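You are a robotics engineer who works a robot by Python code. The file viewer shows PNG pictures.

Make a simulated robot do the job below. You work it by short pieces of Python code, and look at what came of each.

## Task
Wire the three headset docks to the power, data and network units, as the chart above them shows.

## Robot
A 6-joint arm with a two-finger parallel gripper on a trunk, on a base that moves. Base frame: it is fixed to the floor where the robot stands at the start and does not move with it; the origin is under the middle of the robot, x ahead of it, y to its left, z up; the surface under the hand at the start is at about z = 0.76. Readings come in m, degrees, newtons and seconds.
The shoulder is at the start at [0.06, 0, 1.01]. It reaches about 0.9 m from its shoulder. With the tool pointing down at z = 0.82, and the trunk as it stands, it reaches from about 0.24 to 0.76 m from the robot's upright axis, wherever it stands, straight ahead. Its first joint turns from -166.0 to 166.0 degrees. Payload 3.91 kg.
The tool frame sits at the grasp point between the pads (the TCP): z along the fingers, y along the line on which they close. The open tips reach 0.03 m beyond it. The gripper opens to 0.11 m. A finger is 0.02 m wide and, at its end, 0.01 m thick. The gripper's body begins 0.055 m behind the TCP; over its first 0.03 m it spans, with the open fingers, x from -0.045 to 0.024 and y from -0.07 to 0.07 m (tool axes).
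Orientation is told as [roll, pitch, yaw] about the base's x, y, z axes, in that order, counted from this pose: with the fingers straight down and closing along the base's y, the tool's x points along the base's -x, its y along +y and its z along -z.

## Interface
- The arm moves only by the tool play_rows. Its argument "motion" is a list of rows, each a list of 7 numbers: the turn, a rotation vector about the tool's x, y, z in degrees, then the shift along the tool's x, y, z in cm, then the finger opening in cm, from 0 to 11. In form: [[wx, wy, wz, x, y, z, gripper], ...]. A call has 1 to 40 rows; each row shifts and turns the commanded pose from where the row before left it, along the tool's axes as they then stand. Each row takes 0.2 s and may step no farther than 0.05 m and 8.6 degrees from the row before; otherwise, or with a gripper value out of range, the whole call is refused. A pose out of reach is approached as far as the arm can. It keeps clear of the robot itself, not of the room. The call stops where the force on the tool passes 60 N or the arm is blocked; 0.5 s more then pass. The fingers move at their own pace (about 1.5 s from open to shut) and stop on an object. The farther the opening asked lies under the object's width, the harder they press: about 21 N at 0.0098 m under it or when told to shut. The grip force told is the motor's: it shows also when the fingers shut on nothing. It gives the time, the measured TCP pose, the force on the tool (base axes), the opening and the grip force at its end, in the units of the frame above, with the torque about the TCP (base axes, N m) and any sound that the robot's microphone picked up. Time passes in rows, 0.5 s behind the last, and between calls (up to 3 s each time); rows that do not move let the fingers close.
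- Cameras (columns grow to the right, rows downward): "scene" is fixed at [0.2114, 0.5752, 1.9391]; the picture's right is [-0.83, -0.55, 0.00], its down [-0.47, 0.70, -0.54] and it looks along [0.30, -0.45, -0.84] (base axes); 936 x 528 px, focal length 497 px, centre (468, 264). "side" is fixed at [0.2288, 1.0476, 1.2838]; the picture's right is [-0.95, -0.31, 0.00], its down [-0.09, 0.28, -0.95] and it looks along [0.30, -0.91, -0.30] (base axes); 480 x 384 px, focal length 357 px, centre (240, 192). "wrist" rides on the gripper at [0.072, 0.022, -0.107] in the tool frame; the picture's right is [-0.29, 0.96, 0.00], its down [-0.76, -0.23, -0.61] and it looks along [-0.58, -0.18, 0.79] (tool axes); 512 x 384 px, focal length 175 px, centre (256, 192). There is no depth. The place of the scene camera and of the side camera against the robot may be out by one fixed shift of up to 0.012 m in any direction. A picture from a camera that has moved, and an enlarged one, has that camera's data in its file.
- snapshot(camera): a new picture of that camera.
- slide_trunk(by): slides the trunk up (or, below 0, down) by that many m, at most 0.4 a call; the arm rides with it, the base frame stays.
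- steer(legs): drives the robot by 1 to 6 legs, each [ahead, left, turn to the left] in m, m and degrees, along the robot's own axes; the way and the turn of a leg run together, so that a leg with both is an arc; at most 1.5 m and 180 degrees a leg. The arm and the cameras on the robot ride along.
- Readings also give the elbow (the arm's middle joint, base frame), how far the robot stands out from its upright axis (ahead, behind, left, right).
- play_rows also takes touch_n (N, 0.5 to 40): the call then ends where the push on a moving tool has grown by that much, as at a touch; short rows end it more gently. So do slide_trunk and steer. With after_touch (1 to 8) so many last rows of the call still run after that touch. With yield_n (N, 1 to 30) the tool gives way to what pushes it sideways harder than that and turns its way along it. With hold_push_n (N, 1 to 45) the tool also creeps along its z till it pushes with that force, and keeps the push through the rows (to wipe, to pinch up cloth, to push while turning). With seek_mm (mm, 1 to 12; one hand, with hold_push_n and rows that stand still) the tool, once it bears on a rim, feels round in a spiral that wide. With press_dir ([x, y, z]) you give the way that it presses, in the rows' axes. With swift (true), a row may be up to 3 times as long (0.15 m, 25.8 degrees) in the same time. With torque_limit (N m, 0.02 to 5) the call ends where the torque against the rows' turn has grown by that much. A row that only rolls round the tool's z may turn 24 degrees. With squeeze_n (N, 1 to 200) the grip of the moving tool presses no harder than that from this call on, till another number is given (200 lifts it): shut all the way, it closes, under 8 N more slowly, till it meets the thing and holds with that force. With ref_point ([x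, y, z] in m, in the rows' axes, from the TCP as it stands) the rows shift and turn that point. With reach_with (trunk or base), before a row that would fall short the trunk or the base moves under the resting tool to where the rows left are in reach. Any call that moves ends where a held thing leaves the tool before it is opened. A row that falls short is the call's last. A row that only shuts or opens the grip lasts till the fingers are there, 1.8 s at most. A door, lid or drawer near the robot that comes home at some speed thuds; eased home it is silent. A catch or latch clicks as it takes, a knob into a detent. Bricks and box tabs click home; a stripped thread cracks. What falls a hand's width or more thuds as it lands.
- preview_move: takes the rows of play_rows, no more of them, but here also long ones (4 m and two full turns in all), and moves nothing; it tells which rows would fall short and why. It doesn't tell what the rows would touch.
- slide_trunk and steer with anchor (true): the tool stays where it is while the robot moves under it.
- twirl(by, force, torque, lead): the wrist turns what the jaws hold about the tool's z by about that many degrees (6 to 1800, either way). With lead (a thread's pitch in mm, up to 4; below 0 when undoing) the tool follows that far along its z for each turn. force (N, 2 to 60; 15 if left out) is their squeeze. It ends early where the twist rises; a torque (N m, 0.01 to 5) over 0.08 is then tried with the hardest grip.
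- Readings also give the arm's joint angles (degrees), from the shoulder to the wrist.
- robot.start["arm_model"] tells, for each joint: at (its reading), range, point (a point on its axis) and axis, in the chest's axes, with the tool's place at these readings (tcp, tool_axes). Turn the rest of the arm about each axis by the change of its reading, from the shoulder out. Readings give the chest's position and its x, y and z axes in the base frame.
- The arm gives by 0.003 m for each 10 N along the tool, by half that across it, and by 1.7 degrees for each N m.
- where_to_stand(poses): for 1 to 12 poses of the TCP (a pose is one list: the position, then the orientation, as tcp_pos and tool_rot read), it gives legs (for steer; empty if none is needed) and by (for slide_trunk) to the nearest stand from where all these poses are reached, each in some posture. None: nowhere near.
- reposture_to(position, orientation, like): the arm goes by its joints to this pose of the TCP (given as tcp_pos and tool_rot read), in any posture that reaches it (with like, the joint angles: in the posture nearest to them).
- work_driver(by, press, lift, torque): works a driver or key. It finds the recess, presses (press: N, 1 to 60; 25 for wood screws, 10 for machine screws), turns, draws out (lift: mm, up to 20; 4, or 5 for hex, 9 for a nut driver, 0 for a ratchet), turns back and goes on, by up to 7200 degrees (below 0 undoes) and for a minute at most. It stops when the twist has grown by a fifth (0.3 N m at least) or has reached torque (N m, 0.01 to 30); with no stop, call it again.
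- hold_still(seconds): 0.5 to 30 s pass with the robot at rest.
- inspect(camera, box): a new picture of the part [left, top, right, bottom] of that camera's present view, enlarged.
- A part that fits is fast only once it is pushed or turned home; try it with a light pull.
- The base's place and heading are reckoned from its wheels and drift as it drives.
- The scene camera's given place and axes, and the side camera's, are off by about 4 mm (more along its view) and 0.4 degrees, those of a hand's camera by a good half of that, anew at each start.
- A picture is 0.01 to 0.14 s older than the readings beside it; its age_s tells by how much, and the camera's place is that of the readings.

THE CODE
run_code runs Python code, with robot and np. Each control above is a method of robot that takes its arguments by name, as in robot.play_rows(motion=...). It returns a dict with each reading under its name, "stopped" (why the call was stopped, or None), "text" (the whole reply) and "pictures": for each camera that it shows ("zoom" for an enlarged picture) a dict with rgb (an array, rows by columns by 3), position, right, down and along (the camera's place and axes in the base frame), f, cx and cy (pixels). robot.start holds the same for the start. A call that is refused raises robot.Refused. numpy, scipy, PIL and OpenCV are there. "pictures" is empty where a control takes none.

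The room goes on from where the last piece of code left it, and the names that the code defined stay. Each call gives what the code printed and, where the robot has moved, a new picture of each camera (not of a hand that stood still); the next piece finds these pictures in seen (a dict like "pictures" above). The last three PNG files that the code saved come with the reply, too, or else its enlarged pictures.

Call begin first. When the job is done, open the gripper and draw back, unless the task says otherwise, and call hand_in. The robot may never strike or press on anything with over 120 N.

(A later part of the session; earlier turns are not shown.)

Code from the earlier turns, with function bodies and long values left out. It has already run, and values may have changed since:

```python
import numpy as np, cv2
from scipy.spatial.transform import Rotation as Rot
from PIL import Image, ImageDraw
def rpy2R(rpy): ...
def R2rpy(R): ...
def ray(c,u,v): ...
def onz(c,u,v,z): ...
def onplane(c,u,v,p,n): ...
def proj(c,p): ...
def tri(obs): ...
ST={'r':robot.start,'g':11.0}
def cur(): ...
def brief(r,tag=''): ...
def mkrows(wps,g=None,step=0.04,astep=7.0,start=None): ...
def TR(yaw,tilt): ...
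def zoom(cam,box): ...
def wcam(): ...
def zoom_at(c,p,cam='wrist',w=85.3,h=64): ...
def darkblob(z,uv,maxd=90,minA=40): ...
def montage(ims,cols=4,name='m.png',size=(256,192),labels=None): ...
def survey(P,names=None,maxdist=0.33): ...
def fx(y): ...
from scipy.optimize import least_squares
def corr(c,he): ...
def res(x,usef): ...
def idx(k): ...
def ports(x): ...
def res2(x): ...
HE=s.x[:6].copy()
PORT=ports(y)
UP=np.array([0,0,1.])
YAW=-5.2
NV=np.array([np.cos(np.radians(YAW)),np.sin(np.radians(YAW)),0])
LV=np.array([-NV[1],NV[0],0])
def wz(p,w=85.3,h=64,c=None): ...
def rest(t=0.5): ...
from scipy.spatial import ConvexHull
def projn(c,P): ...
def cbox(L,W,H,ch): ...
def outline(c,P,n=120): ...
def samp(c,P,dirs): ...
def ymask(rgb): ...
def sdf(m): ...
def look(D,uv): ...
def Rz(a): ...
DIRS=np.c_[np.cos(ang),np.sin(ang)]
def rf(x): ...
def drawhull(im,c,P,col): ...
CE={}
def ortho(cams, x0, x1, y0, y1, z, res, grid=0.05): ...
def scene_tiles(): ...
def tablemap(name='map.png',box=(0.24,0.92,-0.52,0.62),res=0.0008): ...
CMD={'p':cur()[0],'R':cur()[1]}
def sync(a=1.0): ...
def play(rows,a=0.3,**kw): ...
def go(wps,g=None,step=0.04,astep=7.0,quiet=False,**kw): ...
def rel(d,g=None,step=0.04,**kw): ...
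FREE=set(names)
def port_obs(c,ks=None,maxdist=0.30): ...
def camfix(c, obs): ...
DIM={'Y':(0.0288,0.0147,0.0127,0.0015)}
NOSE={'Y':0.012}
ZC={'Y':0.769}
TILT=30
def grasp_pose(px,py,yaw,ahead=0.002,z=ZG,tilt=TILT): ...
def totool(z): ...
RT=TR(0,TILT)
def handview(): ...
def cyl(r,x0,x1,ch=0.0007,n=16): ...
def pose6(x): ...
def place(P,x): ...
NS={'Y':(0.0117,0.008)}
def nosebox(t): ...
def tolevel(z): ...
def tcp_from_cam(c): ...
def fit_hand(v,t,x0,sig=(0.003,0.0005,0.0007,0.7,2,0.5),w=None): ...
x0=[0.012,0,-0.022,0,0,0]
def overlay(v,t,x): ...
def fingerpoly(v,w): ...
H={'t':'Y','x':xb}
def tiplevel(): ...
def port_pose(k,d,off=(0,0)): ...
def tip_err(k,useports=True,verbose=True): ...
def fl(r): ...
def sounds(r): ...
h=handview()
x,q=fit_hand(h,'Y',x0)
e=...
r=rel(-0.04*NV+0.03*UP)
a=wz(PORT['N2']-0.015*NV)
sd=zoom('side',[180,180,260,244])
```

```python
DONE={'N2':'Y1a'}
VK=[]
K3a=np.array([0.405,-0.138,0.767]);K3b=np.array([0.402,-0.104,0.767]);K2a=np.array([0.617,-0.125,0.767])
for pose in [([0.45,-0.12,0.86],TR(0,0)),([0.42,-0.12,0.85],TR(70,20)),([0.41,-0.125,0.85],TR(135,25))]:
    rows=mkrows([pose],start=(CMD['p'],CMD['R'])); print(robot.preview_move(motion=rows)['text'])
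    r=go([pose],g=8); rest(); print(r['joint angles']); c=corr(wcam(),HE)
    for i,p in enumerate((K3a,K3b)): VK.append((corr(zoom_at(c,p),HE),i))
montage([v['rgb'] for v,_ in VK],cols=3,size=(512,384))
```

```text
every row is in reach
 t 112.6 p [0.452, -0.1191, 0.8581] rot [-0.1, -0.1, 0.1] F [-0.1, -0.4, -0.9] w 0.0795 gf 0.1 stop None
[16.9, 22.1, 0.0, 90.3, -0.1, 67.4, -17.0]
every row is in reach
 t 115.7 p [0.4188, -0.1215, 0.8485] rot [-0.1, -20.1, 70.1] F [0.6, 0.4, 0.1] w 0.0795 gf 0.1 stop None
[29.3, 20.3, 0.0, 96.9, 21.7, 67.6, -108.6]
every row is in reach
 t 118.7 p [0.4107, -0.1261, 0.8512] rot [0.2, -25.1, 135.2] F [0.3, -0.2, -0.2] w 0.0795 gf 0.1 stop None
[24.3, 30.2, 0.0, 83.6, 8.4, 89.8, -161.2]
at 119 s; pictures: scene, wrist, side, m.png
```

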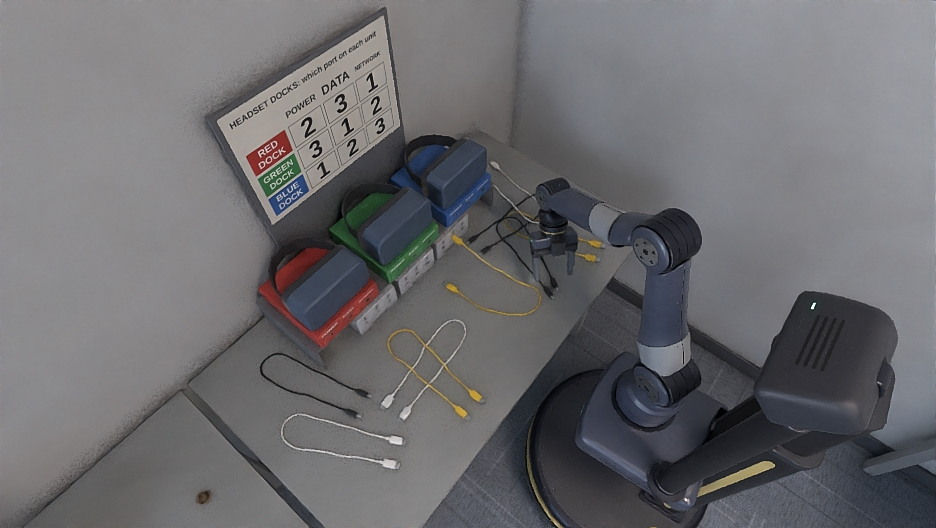

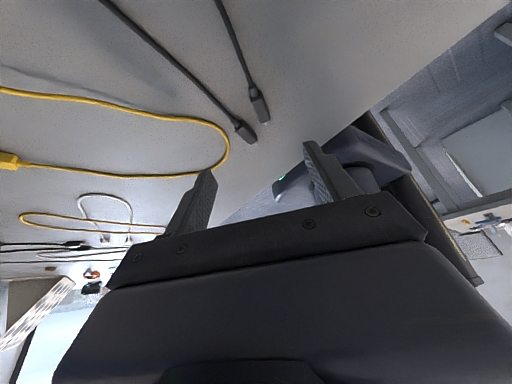

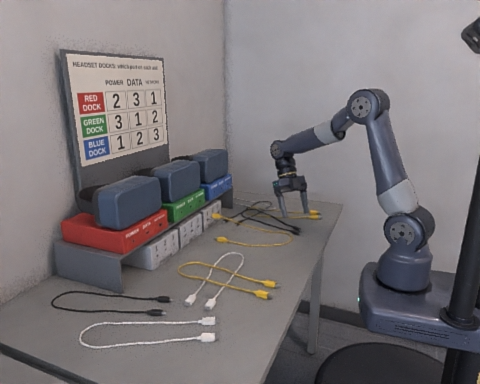

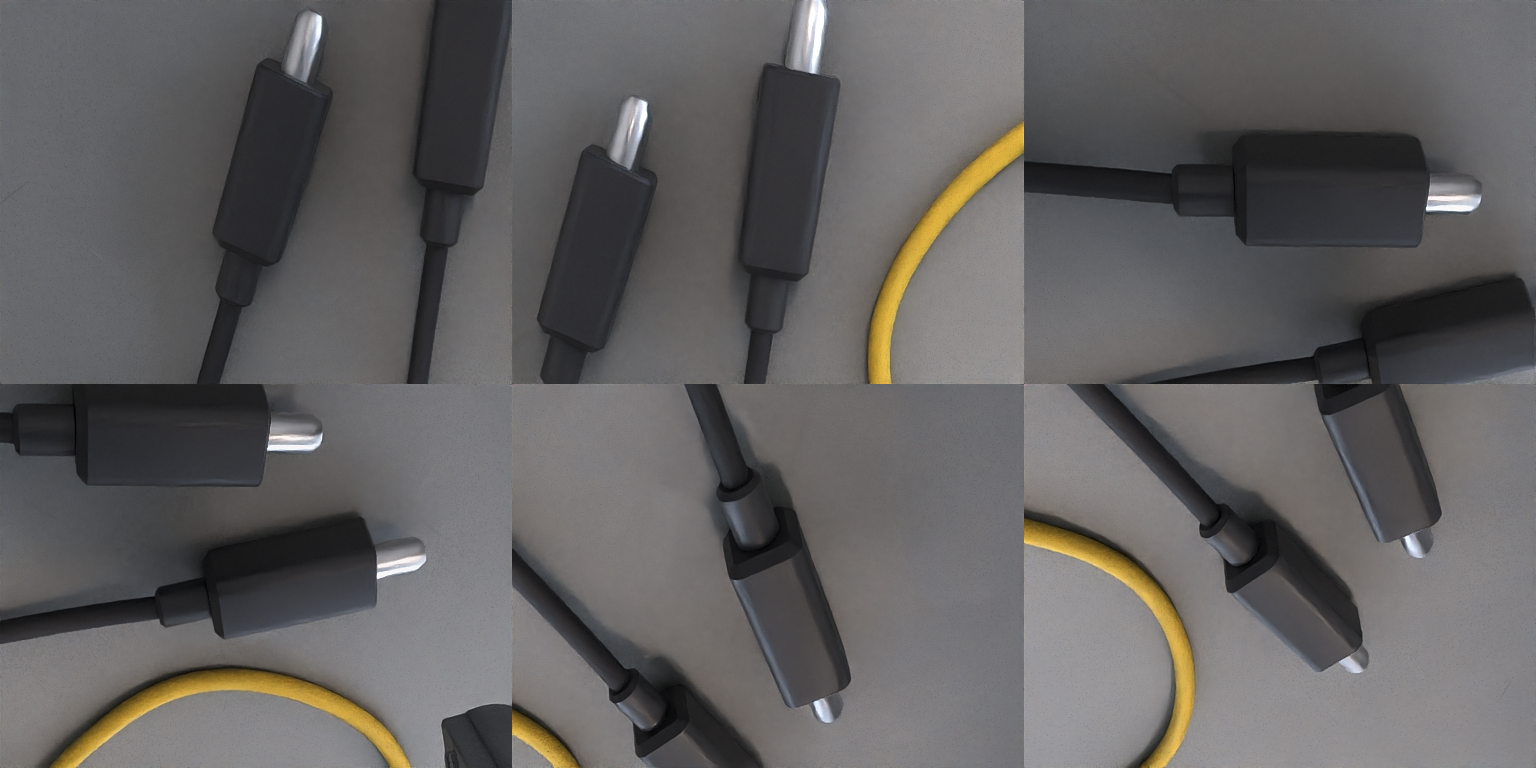

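```python
def prep(v):
    if '_f' not in v: v['_f']=cv2.GaussianBlur(np.log(v['rgb'].astype(np.float32)+25),(0,0),1.0)
    return v['_f']
def edges(v,uv,nm,rad,t):
    f=prep(v); s=np.arange(-rad,rad+0.1,0.5); tg=np.c_[-nm[:,1],nm[:,0]]
    prof=0
    for o in (-2,0,2):
        Q=uv[:,None,:]+nm[:,None,:]*s[None,:,None]+tg[:,None,:]*o-0.5
        prof=prof+cv2.remap(f,Q[...,0].astype(np.float32),Q[...,1].astype(np.float32),cv2.INTER_LINEAR,borderMode=cv2.BORDER_REPLICATE)/3
    g=np.gradient(prof,axis=1)*2   # outward derivative
    if t=='K': sc=g.mean(2)
    elif t=='W': sc=-g.mean(2)
    else: sc=-((g[...,0]+g[...,1])/2-g[...,2])
    sc=sc*np.exp(-0.5*(s/(rad*1.2))**2)
    j=sc.argmax(1); w=np.clip(sc.max(1)/0.03,0,1)
    H_,W_=f.shape[:2]; ins=(uv[:,0]>3)&(uv[:,0]<W_-3)&(uv[:,1]>3)&(uv[:,1]<H_-3)
    return uv+nm*s[j][:,None],w*ins
def inpoly(poly,uv,m): return np.array([cv2.pointPolygonTest(poly,(float(a),float(b)),True)>-m for a,b in uv])
def hullpoly(v,P): uv=projn(v,P); return uv[ConvexHull(uv).vertices].astype(np.float32)
def efit(views,t,model,x0,sig,rads=(20,12,7,4,3),occl=None):
    # model(x,i)->(dims,pose6) for view index i
    x=np.array(x0,float); x0=x.copy(); sig=np.array(sig,float)
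    for rad in rads:
        T=[]
        for i,v in enumerate(views):
            dm,ps=model(x,i); uv,nm=samp(v,place(cbox(*dm),ps),DIRS)
            q,w=edges(v,uv,nm,rad,t)
            w=w*~inpoly(hullpoly(v,place(cyl(0.0034,-dm[0]/2-0.02,-dm[0]/2),ps)),uv,3)
            if occl: w=w*~inpoly(occl(v),uv,3)
            T.append((q,w))
        def f(x):
            out=[]
            for i,(v,(q,w)) in enumerate(zip(views,T)):
                dm,ps=model(x,i); h=ConvexHull(projn(v,place(cbox(*dm),ps))).equations
                e=(q@h[:,:2].T+h[:,2]).max(1); fs=max(1.0,rad/4)
                out.append(w*np.sign(e)*fs*np.sqrt(np.log1p((e/fs)**2)))
            return np.r_[np.concatenate(out),(x-x0)/sig*2]
        s=least_squares(f,x,x_scale=np.minimum(sig,np.where(sig<0.1,0.001,1.0)),max_nfev=25); x=s.x
    w=np.concatenate([a[1] for a in T]); e=s.fun[:len(w)]
    return x,float(np.sum((w>0.5)&(np.abs(e)<0.9))/len(w))
a=tri([(VK[0][0],272,165),(VK[2][0],308,190),(VK[4][0],276,225)])[0]; b=tri([(VK[1][0],278,170),(VK[3][0],292,193),(VK[5][0],272,212)])[0]; print(a,b)
mdl=lambda x,i:((x[0],x[1],x[2],x[3]),[x[5+3*(i%2)]+x[11+3*(i//2)],x[6+3*(i%2)]+x[12+3*(i//2)],x[4]+x[13+3*(i//2)],0,0,x[7+3*(i%2)]])
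x,q=efit([v for v,_ in VK],'K',mdl,[0.029,0.011,0.011,0.0015,a[2],a[0],a[1],137,b[0],b[1],155]+[0]*9,[0.005,0.003,0.003,0.0005,0.005,0.005,0.005,10,0.005,0.005,10]+[0.0006]*9)
print(x,q); KF=x
ims=[]
for i,(v,_) in enumerate(VK):
    dm,ps=mdl(x,i); im=Image.fromarray(v['rgb']); drawhull(im,v,place(cbox(*dm),ps),(255,0,0)); drawhull(im,v,place(cyl(0.00275,dm[0]/2,dm[0]/2+0.0095,0),ps),(0,255,255)); ims.append(im)
montage(ims,cols=3,size=(512,384))
```

```text
[ 0.4    -0.134   0.7675] [ 0.3982 -0.1002  0.7672]
[  0.0279   0.0119   0.0127   0.0014   0.7683   0.3999  -0.1342 140.2629   0.3985  -0.1011 154.375    0.002    0.0005   0.0001  -0.0012  -0.0002
   0.0002  -0.0008  -0.0003  -0.0003] 0.7625
at 119 s; pictures: m.png
```

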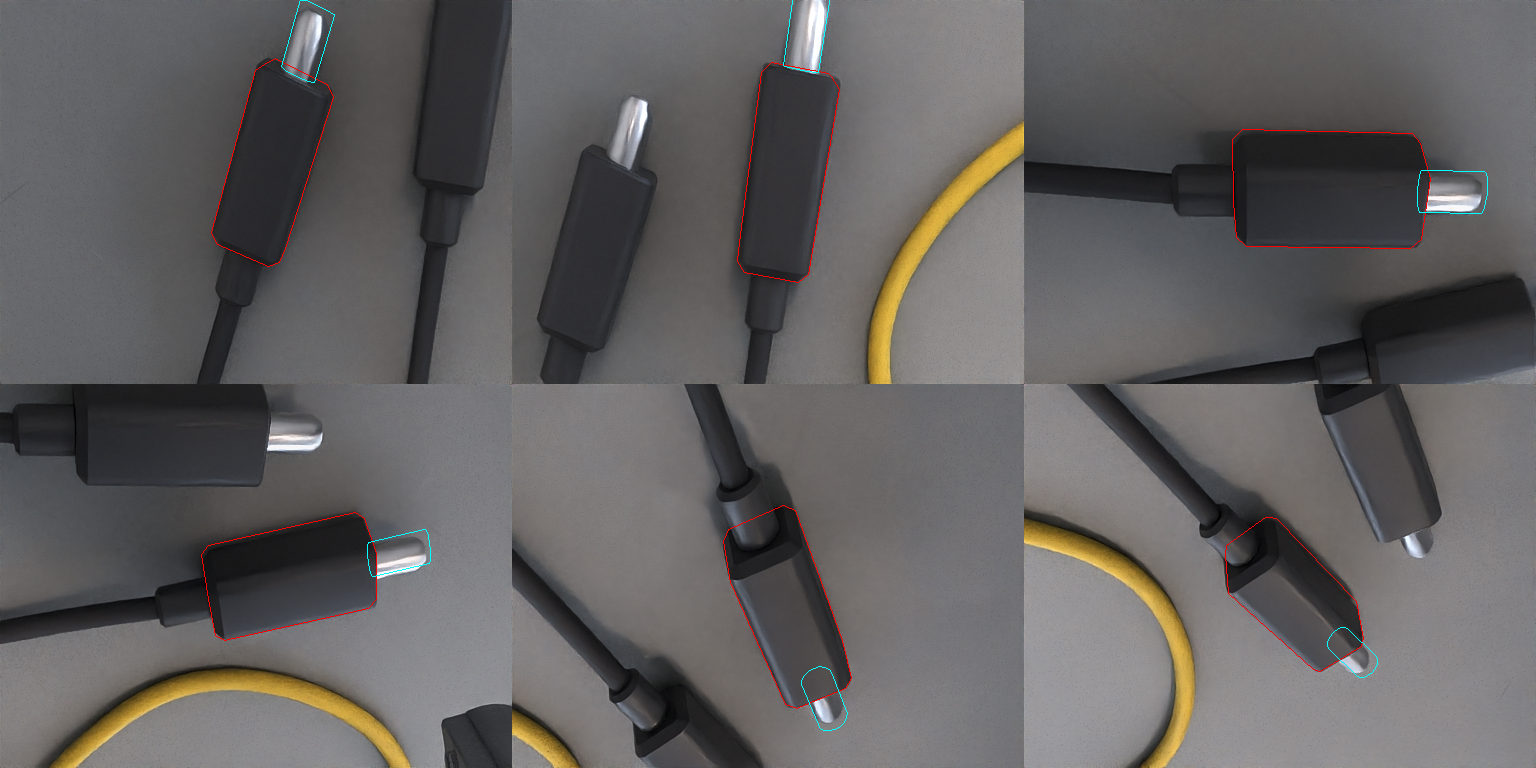

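```python
DIM['K']=(0.028,0.012,0.0123,0.0014); NOSE['K']=0.009; ZC['K']=0.7683; NS['K']=(0.0055,0.0055)
def pv(wps):
    rows=mkrows(wps,step=0.3,astep=40,start=(CMD['p'],CMD['R'])); return robot.preview_move(motion=rows)['text']
def see_plug(t,x,y,yaw,z=None,rads=(30,20,12,7,4,3),free=False):
    z=ZC[t] if z is None else z
    c=corr(wcam(),HE); v=corr(zoom_at(c,[x,y,z]),HE)
    sig=[0.008,0.008,0.002 if free else 0.0006,8 if free else 1.5,5 if free else 1,10]
    f,q=efit([v],t,lambda a,i:(DIM[t],a),[x,y,z,0,0,yaw],sig,rads=rads)
    return f,q,v
def hover(t,x,y,yaw,g,h=0.035,tyaw=None):
    p,R=grasp_pose(x,y,yaw if tyaw is None else tyaw,z=0.7915)
    go([(p+[0,0,h],R)],g=g,quiet=True); rest()
    f,q,v=see_plug(t,x,y,yaw); print('seen',f,'q',round(q,2),'joints',ST['r']['joint angles'])
    return f,q,overlay(v,t,f)
def fit_in_hand(t,x0,rads=(10,6,4,3),sig=(0.002,0.0005,0.0007,0.7,2,0.5)):
    v=handview(); w=ST['r']['gripper_width']
    x,q=efit([v],t,lambda a,i:(DIM[t],a),x0,sig,rads=rads,occl=lambda v:fingerpoly(v,w))
    return x,q,v
def tolevel_pose(f,v):
    p,R=tcp_from_cam(v); Rl=R@RT.T; t,Rp=pose6(f)
    return np.r_[Rl.T@(t-p),Rot.from_matrix(Rl.T@Rp).as_euler('xyz',degrees=True)]
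def grab(t,f,g,tyaw=None,dz=0.0,ahead=0.002):
    ims=[]
    yaw=f[5] if tyaw is None else tyaw
    p,R=grasp_pose(f[0],f[1],yaw,z=0.7915+dz,ahead=ahead)
    go([(p+[0,0,0.016],R)],g=g,step=0.015,quiet=True); rest()
    f2,q,v=see_plug(t,f[0],f[1],f[5],z=f[2],rads=(14,8,4,3)); l=tolevel_pose(f2,v); print('low',l,round(q,2))
    Rl=CMD['R']@RT.T; d=Rl@np.array([l[0]-(0.013-ahead),l[1]-0.0004,0]) if q>0.4 else np.zeros(3)
    if np.linalg.norm(d)>0.006: print('large correction',d); d*=0.006/np.linalg.norm(d)
    tgt=CMD['p']+d; tgt[2]=p[2]
    go([(np.r_[tgt[:2],p[2]+0.014],R),(tgt,R)],step=0.004,touch_n=4,quiet=True); rest()
    f3,q,v=see_plug(t,f2[0],f2[1],f2[5],z=f2[2],rads=(14,8,4,3)); l=tolevel_pose(f3,v); print('down',l,round(q,2),'F',ST['r']['force'],'z',cur()[0][2]); ims.append(overlay(v,t,f3))
    r=play([[0,0,0,0,0,0,0]]); r=rest(); print('closed',r['gripper_width'],r['grip_force'],r['force'])
    x0=np.array([l[0],0.0004,l[2],0,0,0]); x,q,v=fit_in_hand(t,x0); print('in hand',x,round(q,2)); ims.append(overlay(v,t,x))
    H.update(t=t,x=x,ref=v)
    return ims
f,q,im=hover('K',0.3999,-0.1342,140.3,2.1)
ims=[im]+grab('K',f,2.1)
montage(ims,cols=3,size=(512,384))
```

```text
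seen [  0.3989  -0.1338   0.7682  -1.25    -0.3349 140.2213] q 0.86 joints [25.9, 36.1, 0.0, 80.7, 7.0, 92.2, -167.7]
low [ 0.0138  0.0006 -0.0394 -1.0215 -0.392   0.0841] 0.84
down [ 0.0121 -0.0002 -0.024  -1.4358 -0.7944 -0.0942] 0.78 F [-0.8, -0.1, 0.4] z 0.7924
closed 0.011 21.4 [-1.2, 0.6, 1.1]
in hand [ 0.0108  0.0004 -0.0238  0.0243 -0.1734  0.3461] 0.39
at 125 s; pictures: scene, wrist, side, m.png
```

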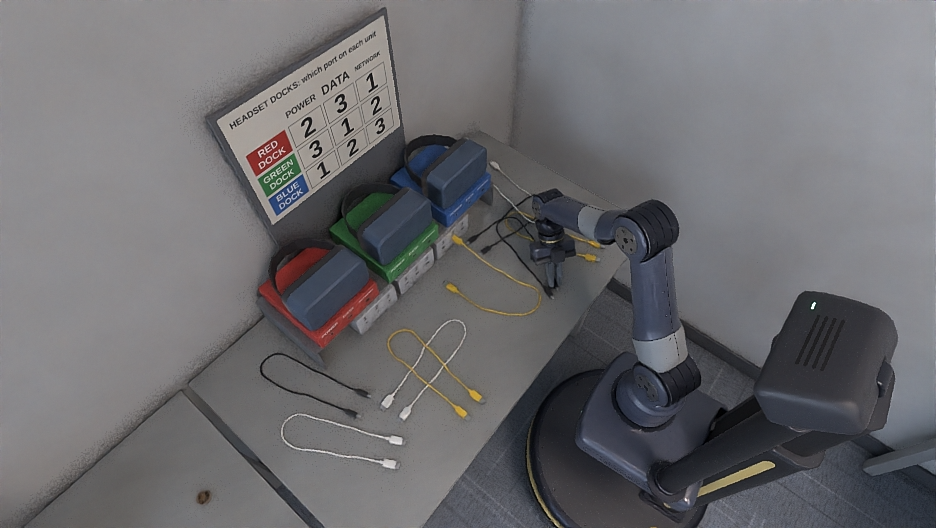

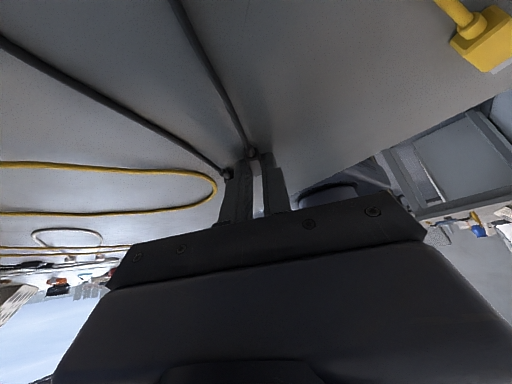

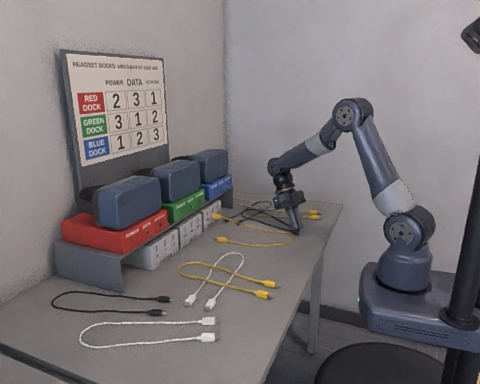

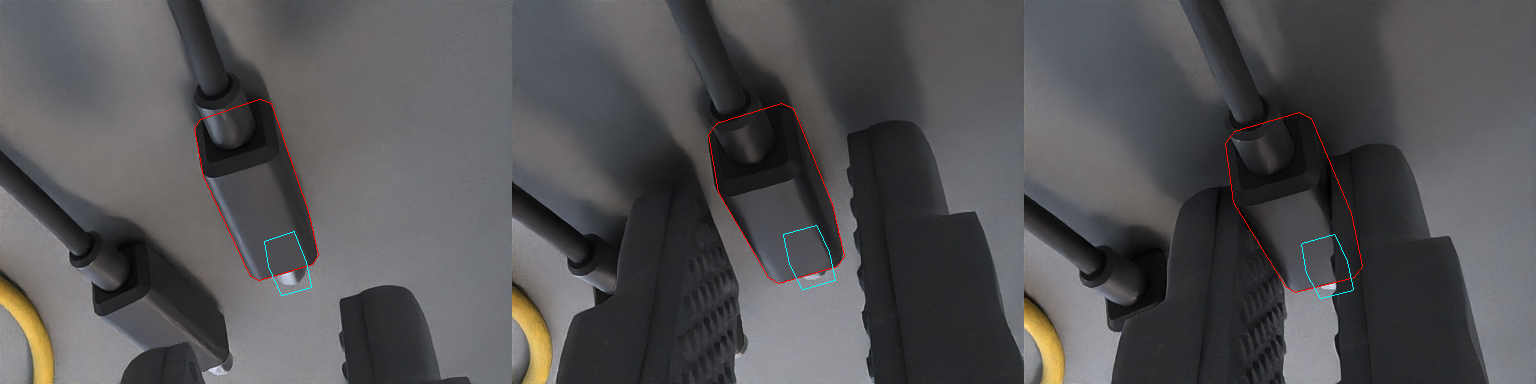

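```python
def carry(wps,step=0.02,astep=6,**kw):
    # wps: (x,y,z,yaw) of the plug's centre
    W=[]
    for x,y,z,yaw in wps:
        W.append((np.array([x,y,z])-Rz(yaw)@np.array(H['x'][:3]),TR(yaw,TILT)))
    t=pv(W)
    if 'every row is in reach' not in t: print('PREVIEW:',t); return None
    r=go(W,step=step,astep=astep,**kw); print('  joints',r['joint angles'],sounds(r)); return r
def scz(p,w=280): 
    c=corr(robot.snapshot(camera='scene')['pictures']['scene'],CE['scene']); u,v=proj(c,p)
    return corr(zoom('scene',[u-w/2,v-w*0.282,u+w/2,v+w*0.282]),CE['scene'])
carry([(0.40,-0.134,0.83,140),(0.45,-0.02,0.85,115),(0.50,0.10,0.85,90)])
a=scz([0.55,-0.15,0.77])
```

```text
t 129.0 p [0.5002, 0.088, 0.8727] rot [-0.5, -29.9, 90.3] F [-0.2, -0.3, 0.0] w 0.011 gf 20.8 stop None
  joints [1.9, 27.2, 0.0, 85.4, 31.9, 71.1, -103.6] []
at 129 s; pictures: scene, wrist, side, 531_zoom.png
```

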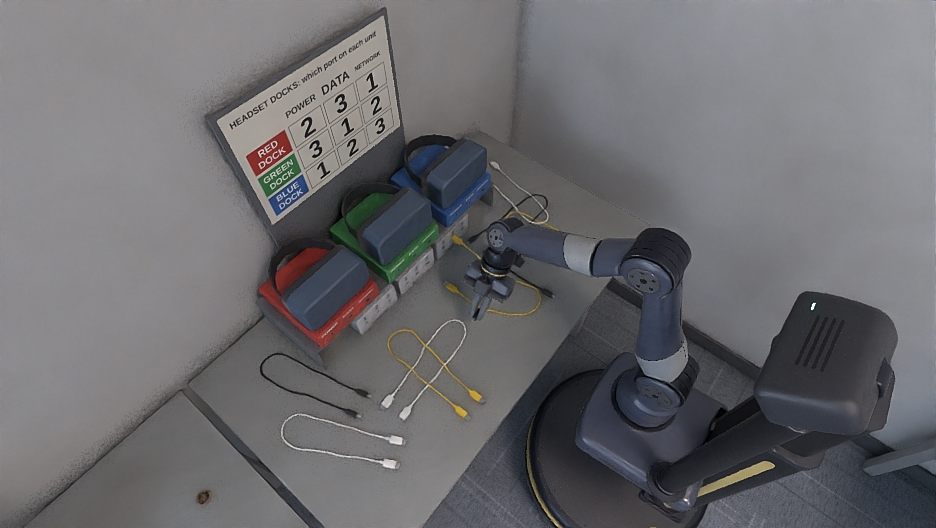

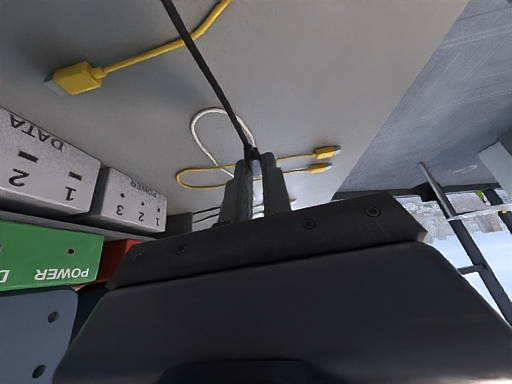

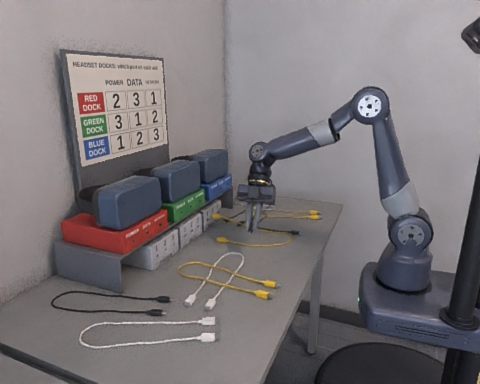

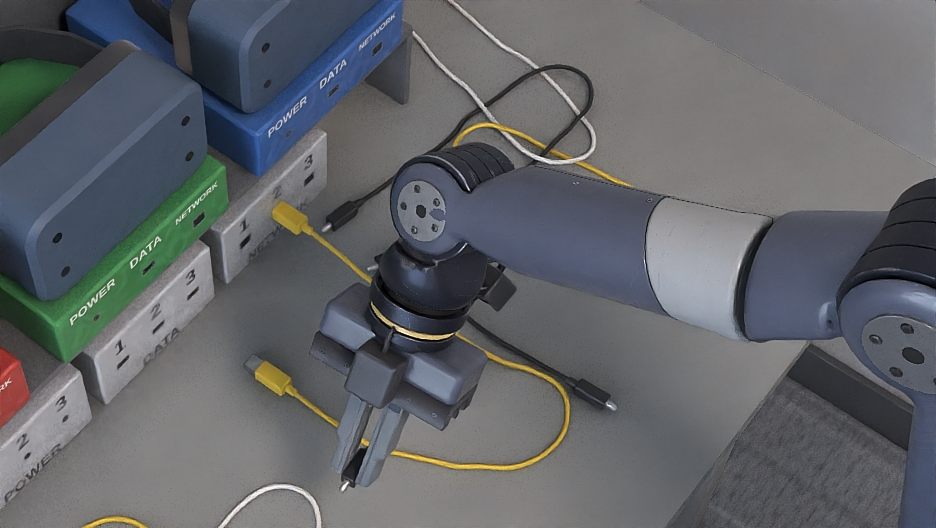

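```python
carry([(0.55,0.19,0.85,60),(0.60,0.19,0.84,15),(0.63,0.178,0.82,-5.2)])
a=scz([0.55,-0.05,0.77],w=300)
```

```text
t 133.8 p [0.6177, 0.1797, 0.8458] rot [0.1, -30.1, -5.1] F [-0.4, -0.2, -0.9] w 0.011 gf 20.6 stop None
  joints [-22.4, 36.7, 0.0, 76.0, -20.2, 41.8, 39.6] []
at 134 s; pictures: scene, wrist, side, 536_zoom.png
```

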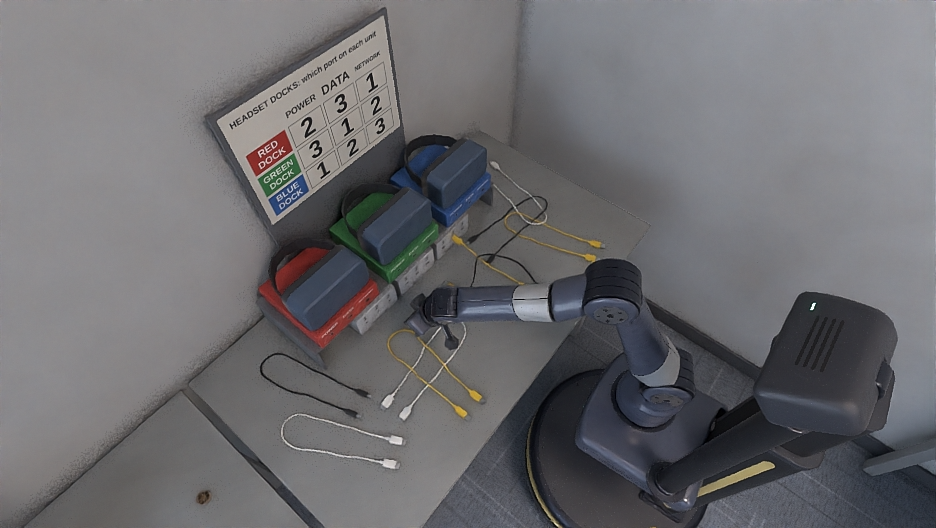

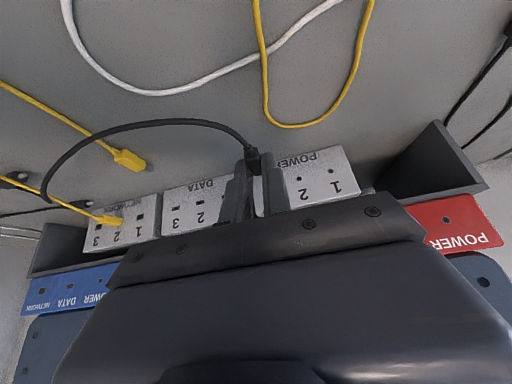

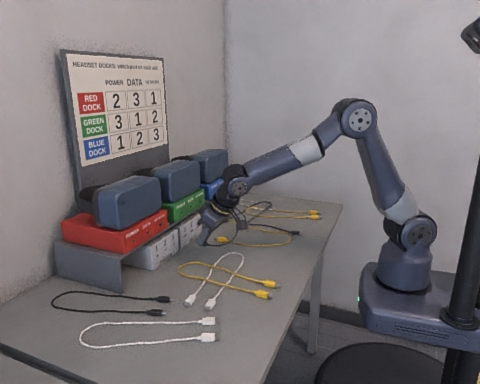

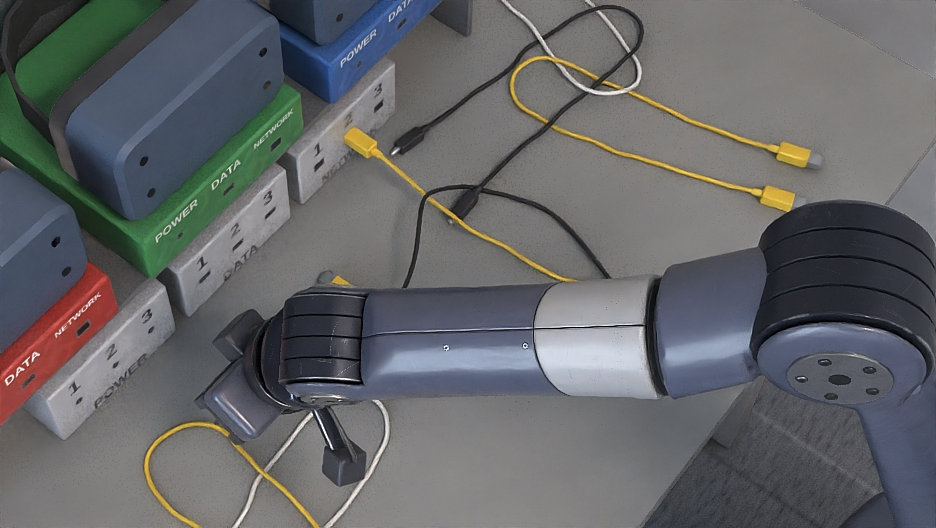

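```python
def te(k):
    c=corr(wcam(),HE); ob=port_obs(c,ks=[a for a in FREE if a!=k],maxdist=0.26)
    if ob: p,R=tcp_from_cam(corr(c,camfix(c,ob)))
    else:
        p,R=tcp_from_cam(c); p=0.65*p+0.35*cur()[0]
    e=p+R@RT.T@tiplevel()-PORT[k]; return np.array([e@NV,e@LV,e[2]]),len(ob)
def align(k):
    p,R=port_pose(k,0.035); go([(p+[0,0,0.004],R)],step=0.015,quiet=True)
    p,R=port_pose(k,0.016); go([(p,R)],step=0.008,quiet=True,touch_n=5); rest()
    x,q,v=fit_in_hand(H['t'],H['x']); print('in hand',x,round(q,2),'change mm',np.round((x-H['x'])[:3]*1000,1))
    e,n=te(k); print(' at',np.round(e*1000,1),n)
    return overlay(v,H['t'],H['x'])
def push(k,off=(0,0),fmax=17):
    off=np.array([0,*off]); e,n=te(k); e=e-off
    rel((-0.004-e[0])*NV-e[1]*LV-e[2]*UP,step=0.004,quiet=True); rest()
    for i in range(4):
        e,n=te(k); e=e-off; print(' at',np.round(e*1000,1),n)
        if max(abs(e[1]),abs(e[2]))<0.0006: break
        rel(-0.9*(e[1]*LV+e[2]*UP),quiet=True); rest()
    snap=False; log=[]
    for i in range(22):
        st=0.002 if (not log or log[-1][1][0]>-7) else 0.0015
        r=rel(st*NV,step=0.001,quiet=True,a=0); F=fl(r); e,n=te(k); so=sounds(r); snap|=bool(so)
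        log.append((e,F)); print('  ',np.round(e*1000,1),F,so)
        if F[0]<-5.5 and e[0]<0.002: print('ON THE FACE'); return False
        if F[0]<-fmax or max(abs(F[1]),abs(F[2]))>12: break
    H['depth']=e[0]; print('depth',round(e[0]*1000,1),'of',NOSE[H['t']]*1000,'snap',snap)
    return e[0]>NOSE[H['t']]-0.0015
def release(k,g=None):
    for i in range(14):
        F=fl(ST['r']); r=rel(-(0.002 if F[0]<-5 else 0.001)*NV,step=0.001,quiet=True,a=0)
        if fl(r)[0]>1.5: break
    e,n=te(k); print('pull',fl(r),'depth',np.round(e*1000,1),sounds(r))
    if e[0]<H['depth']-0.0008: print('CAME BACK OUT'); return None
    r=rel(0.001*NV,quiet=True,a=0)
    r=play([[0,0,0,0,0,0,g or round(ST['r']['gripper_width']*100+1.0,1)]])
    go([(CMD['p']-0.03*CMD['R'][:,2],CMD['R'])],step=0.01,quiet=True); rel(-0.03*NV+0.02*UP,quiet=True); rest()
    FREE.discard(k); v=wz(PORT[k]-0.015*NV); t=H['t']
    x0=np.r_[PORT[k]-NV*DIM[t][0]/2,0,0,YAW]; return overlay(v,t,x0)
im=align('P3'); ok=push('P3')
sd=zoom('side',[140,200,220,264]); montage([im,handview()['rgb'],sd['rgb']],cols=3,size=(512,384))
```

```text
in hand [ 0.0111  0.0004 -0.0241 -0.3904  0.4664  0.949 ] 0.45 change mm [ 0.4  0.  -0.3]
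 at [-17.7   0.8  -0. ] 5
 at [-3.5 -1.1 -0.8] 5
 at [-3.4 -0.9  0.5] 5
 at [-2.9  0.4  0.2] 5
   [-0.7  1.2 -0.3] [-0.  -0.6  0.4] []
   [0.2 0.3 0.4] [-1.1 -0.8  0.4] []
   [2.5 0.2 0.4] [-3.5 -2.9  0.4] []
   [3.8 0.2 0.4] [-5.4 -2.4  2.2] []
   [4.6 0.2 0.4] [-9.  -1.4  1.2] []
   [5.2 0.2 0.4] [-10.2  -0.5   1.7] []
   [8.  0.2 0.4] [-8.3 -2.1  2.2] ['heard: snap']
   [9.1 0.2 0.4] [-8.6 -1.6 -0.3] []
   [9.2 0.2 0.4] [-10.4  -0.    0.7] []
   [9.3 0.2 0.3] [-16.2  -2.5   0.9] []
   [9.2 0.2 0.4] [-21.4  -5.3   2.2] []
depth 9.2 of 9.0 snap True
at 151 s; pictures: scene, wrist, side, m.png
```

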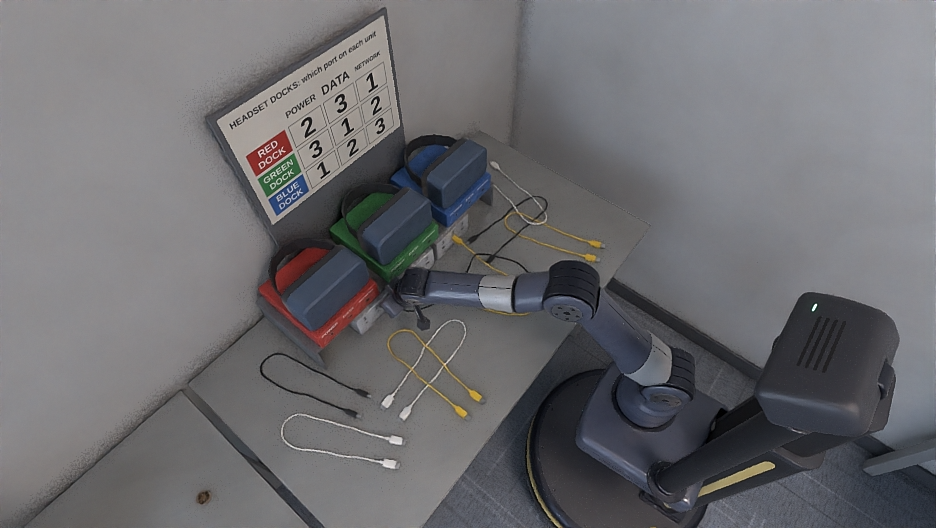

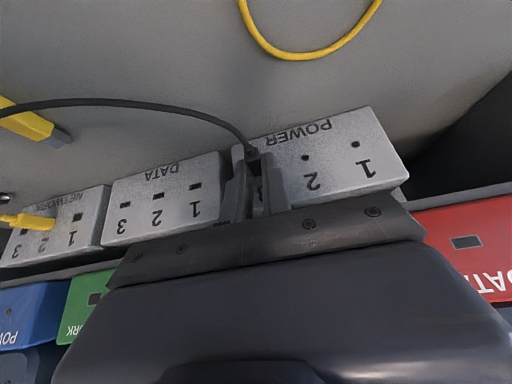

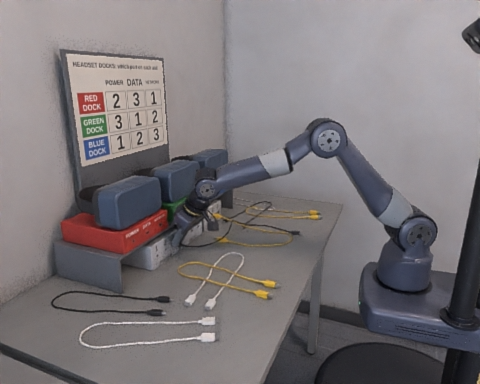

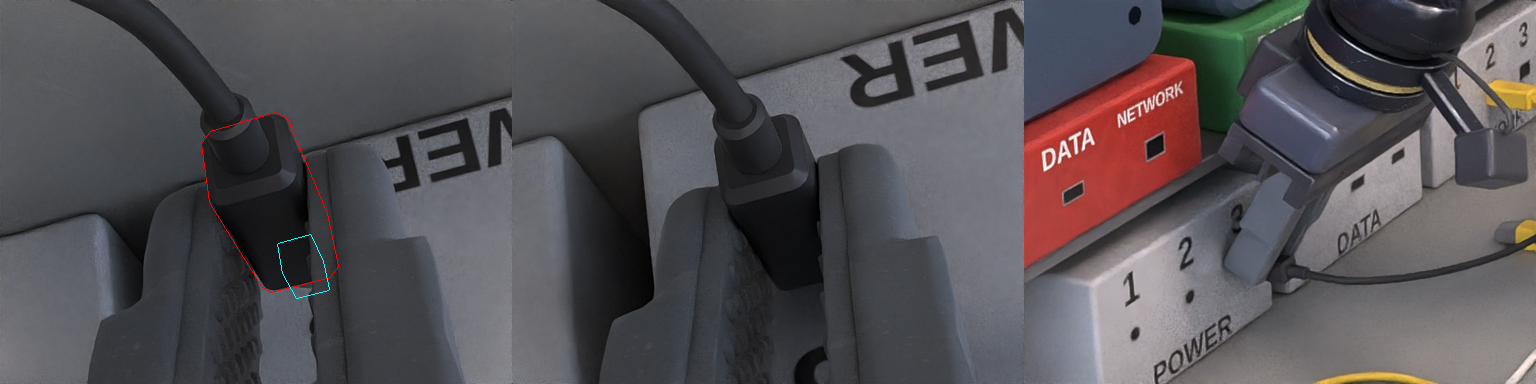

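```python
im=release('P3'); DONE['P3']='K3a'; im.save('rel.png')
def park():
    p=CMD['p']; go([([min(p[0],0.6),p[1],max(p[2],0.95)],CMD['R'])],quiet=True)
    go([([0.30,-0.36,1.10],TR(-45,0))],step=0.045,astep=8,quiet=True); rest()
def scene_tiles():
    T=[]
    for (u,v) in [(170,290),(170,400),(380,400),(300,290),(430,290),(300,180),(440,180),(440,90),(500,200),(330,380)]:
        T.append(corr(zoom('scene',[u,v,u+208,v+117]),CE['scene']))
    for z in T:
        z['rgb']=z['rgb'][8:-8,8:-8]; z['cx']-=8; z['cy']-=8
    return T
park(); T=tablemap()
```

```text
pull [ 2.9 -1.8  2. ] depth [9.3 0.2 0.4] []
at 164 s; pictures: scene, wrist, side, rel.png, map.png
```

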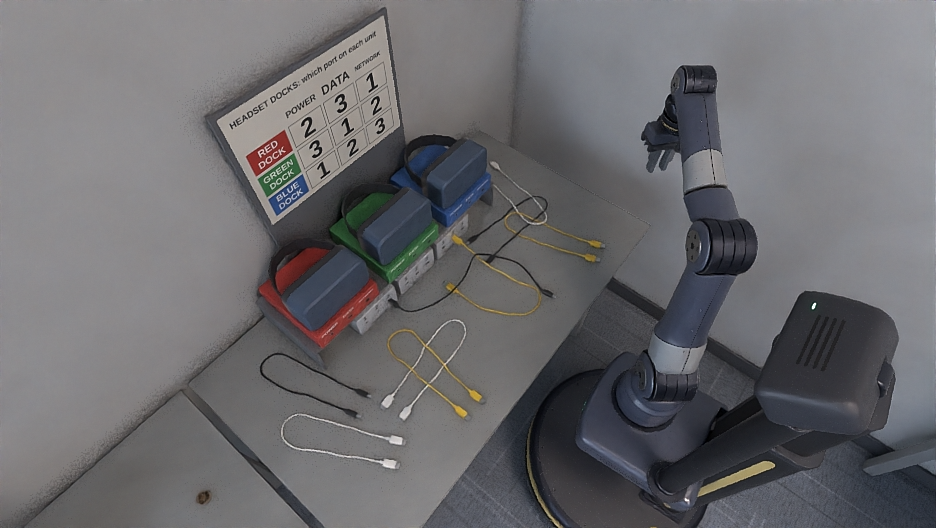

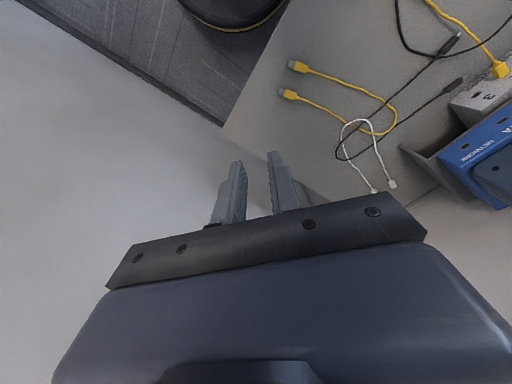

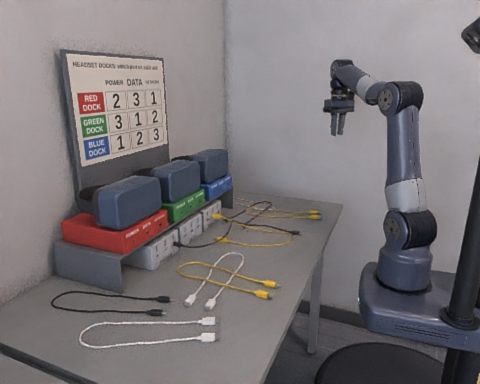

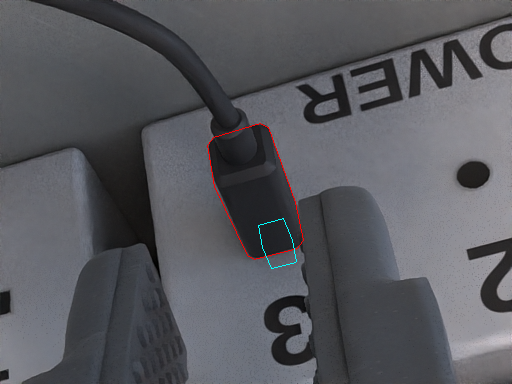

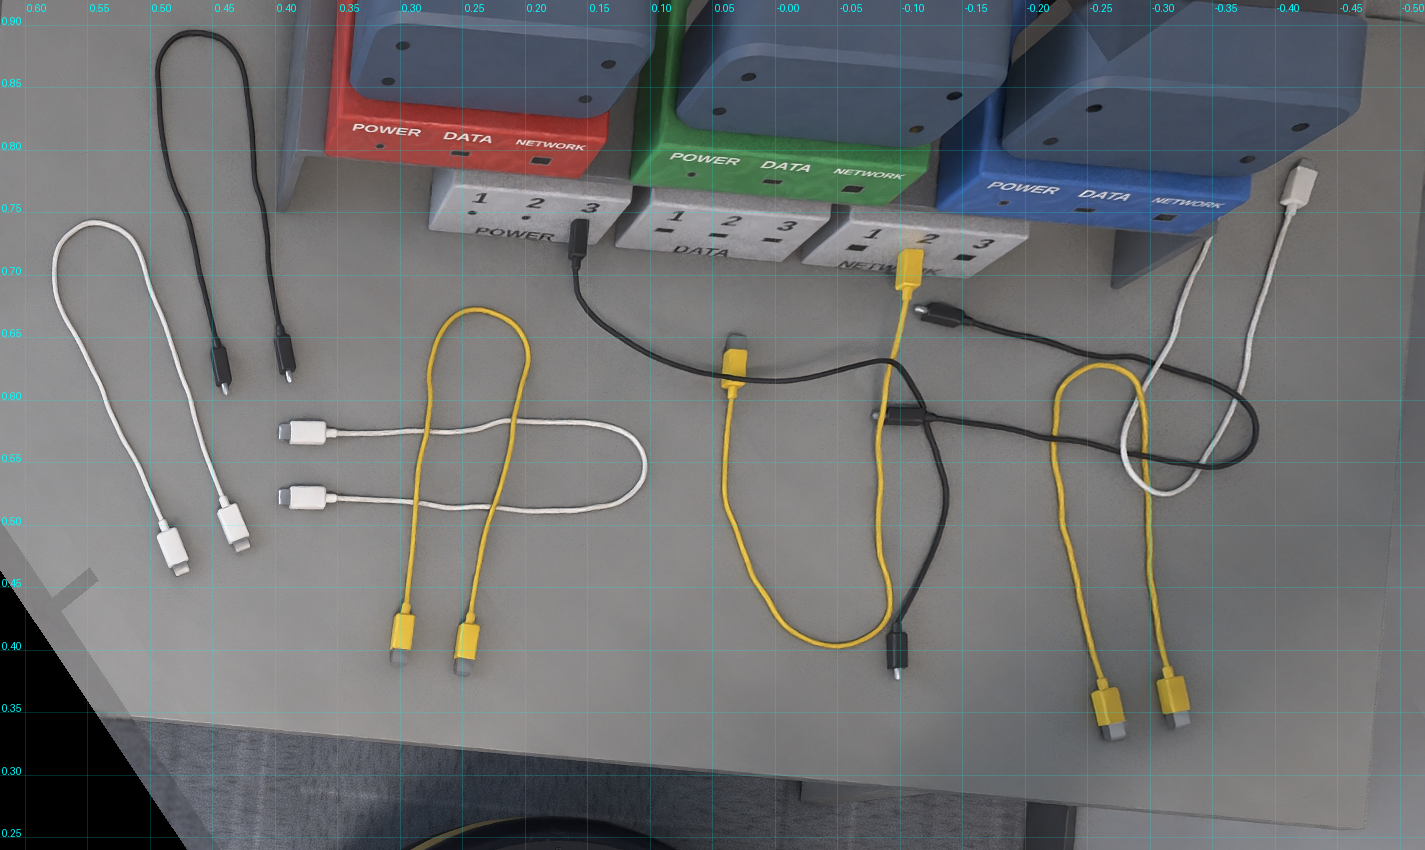

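```python
a=wz([0.59,-0.11,0.77]); b=scz([0.59,-0.11,0.77],w=156)
print(pv([(grasp_pose(0.40,-0.098,-100,z=0.9)),(grasp_pose(0.40,-0.098,-179,z=0.83))]))
montage([a['rgb'],b['rgb']],cols=2,size=(700,480))
```

```text
every row is in reach
at 164 s; pictures: scene, wrist, side, m.png
```

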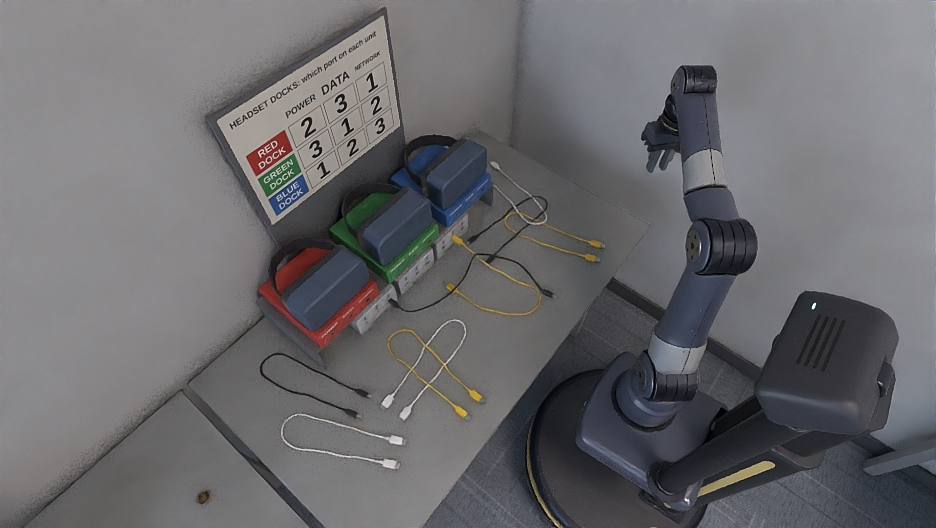

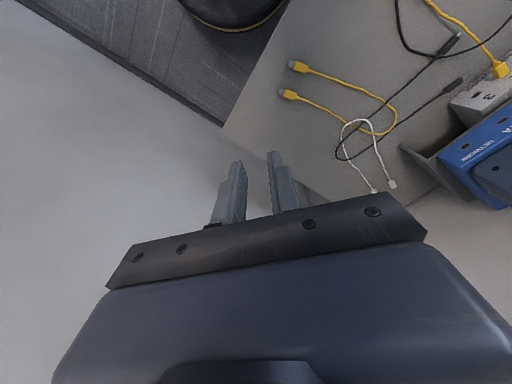

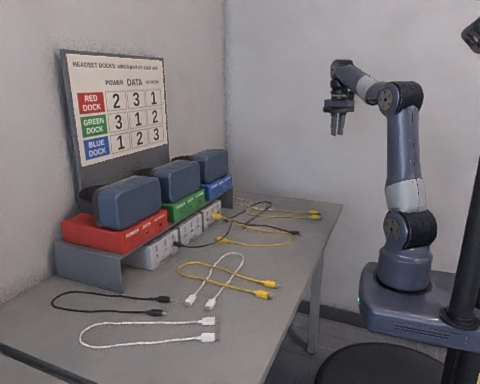

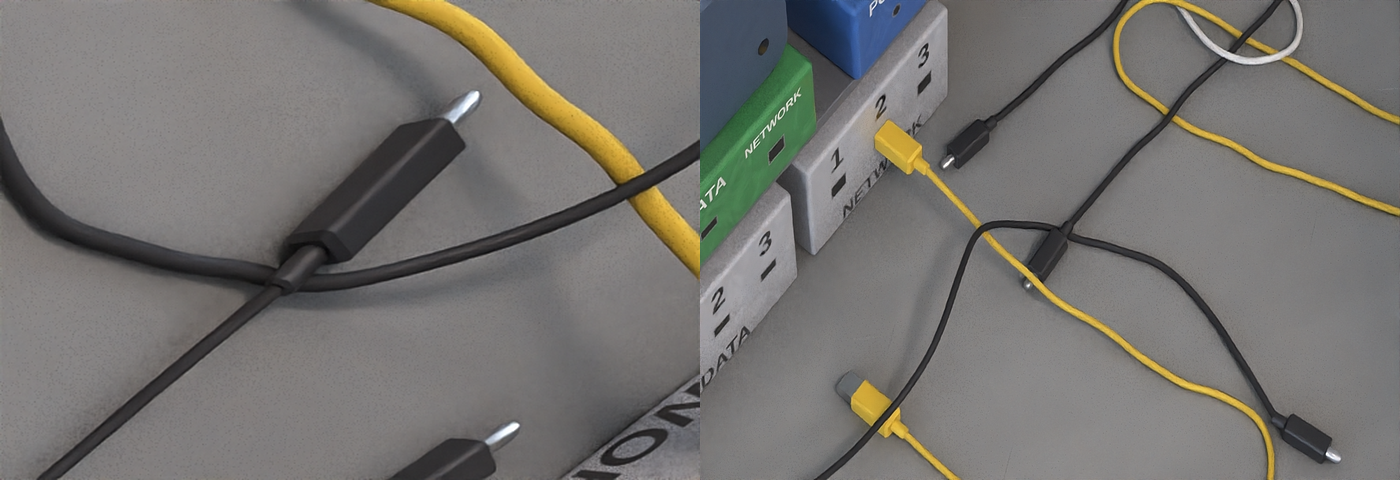

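```python
go([grasp_pose(0.38,-0.15,-110,z=0.92),grasp_pose(0.40,-0.098,-178,z=0.86)],g=2.4,quiet=True)
f,q,im=hover('K',0.402,-0.098,-178,2.4)
ims=[im]
if q>0.55: ims+=grab('K',f,2.4)
montage(ims,cols=3,size=(512,384))
```

```text
seen [   0.3988   -0.0968    0.7677   -2.7349    0.1482 -178.895 ] q 0.82 joints [11.7, 34.9, 0.0, 82.8, -6.7, 91.7, 168.0]
low [ 0.0152 -0.0002 -0.0402 -2.2723 -0.9174  0.3049] 0.79
down [ 0.0107  0.0007 -0.0241 -2.4561 -1.2437  0.3083] 0.82 F [0.0, 0.3, -0.1] z 0.7912
closed 0.011 21.2 [0.9, -0.1, -0.2]
in hand [ 0.0106  0.0002 -0.0237 -0.0967 -1.0609  0.3696] 0.26
at 175 s; pictures: scene, wrist, side, m.png
```

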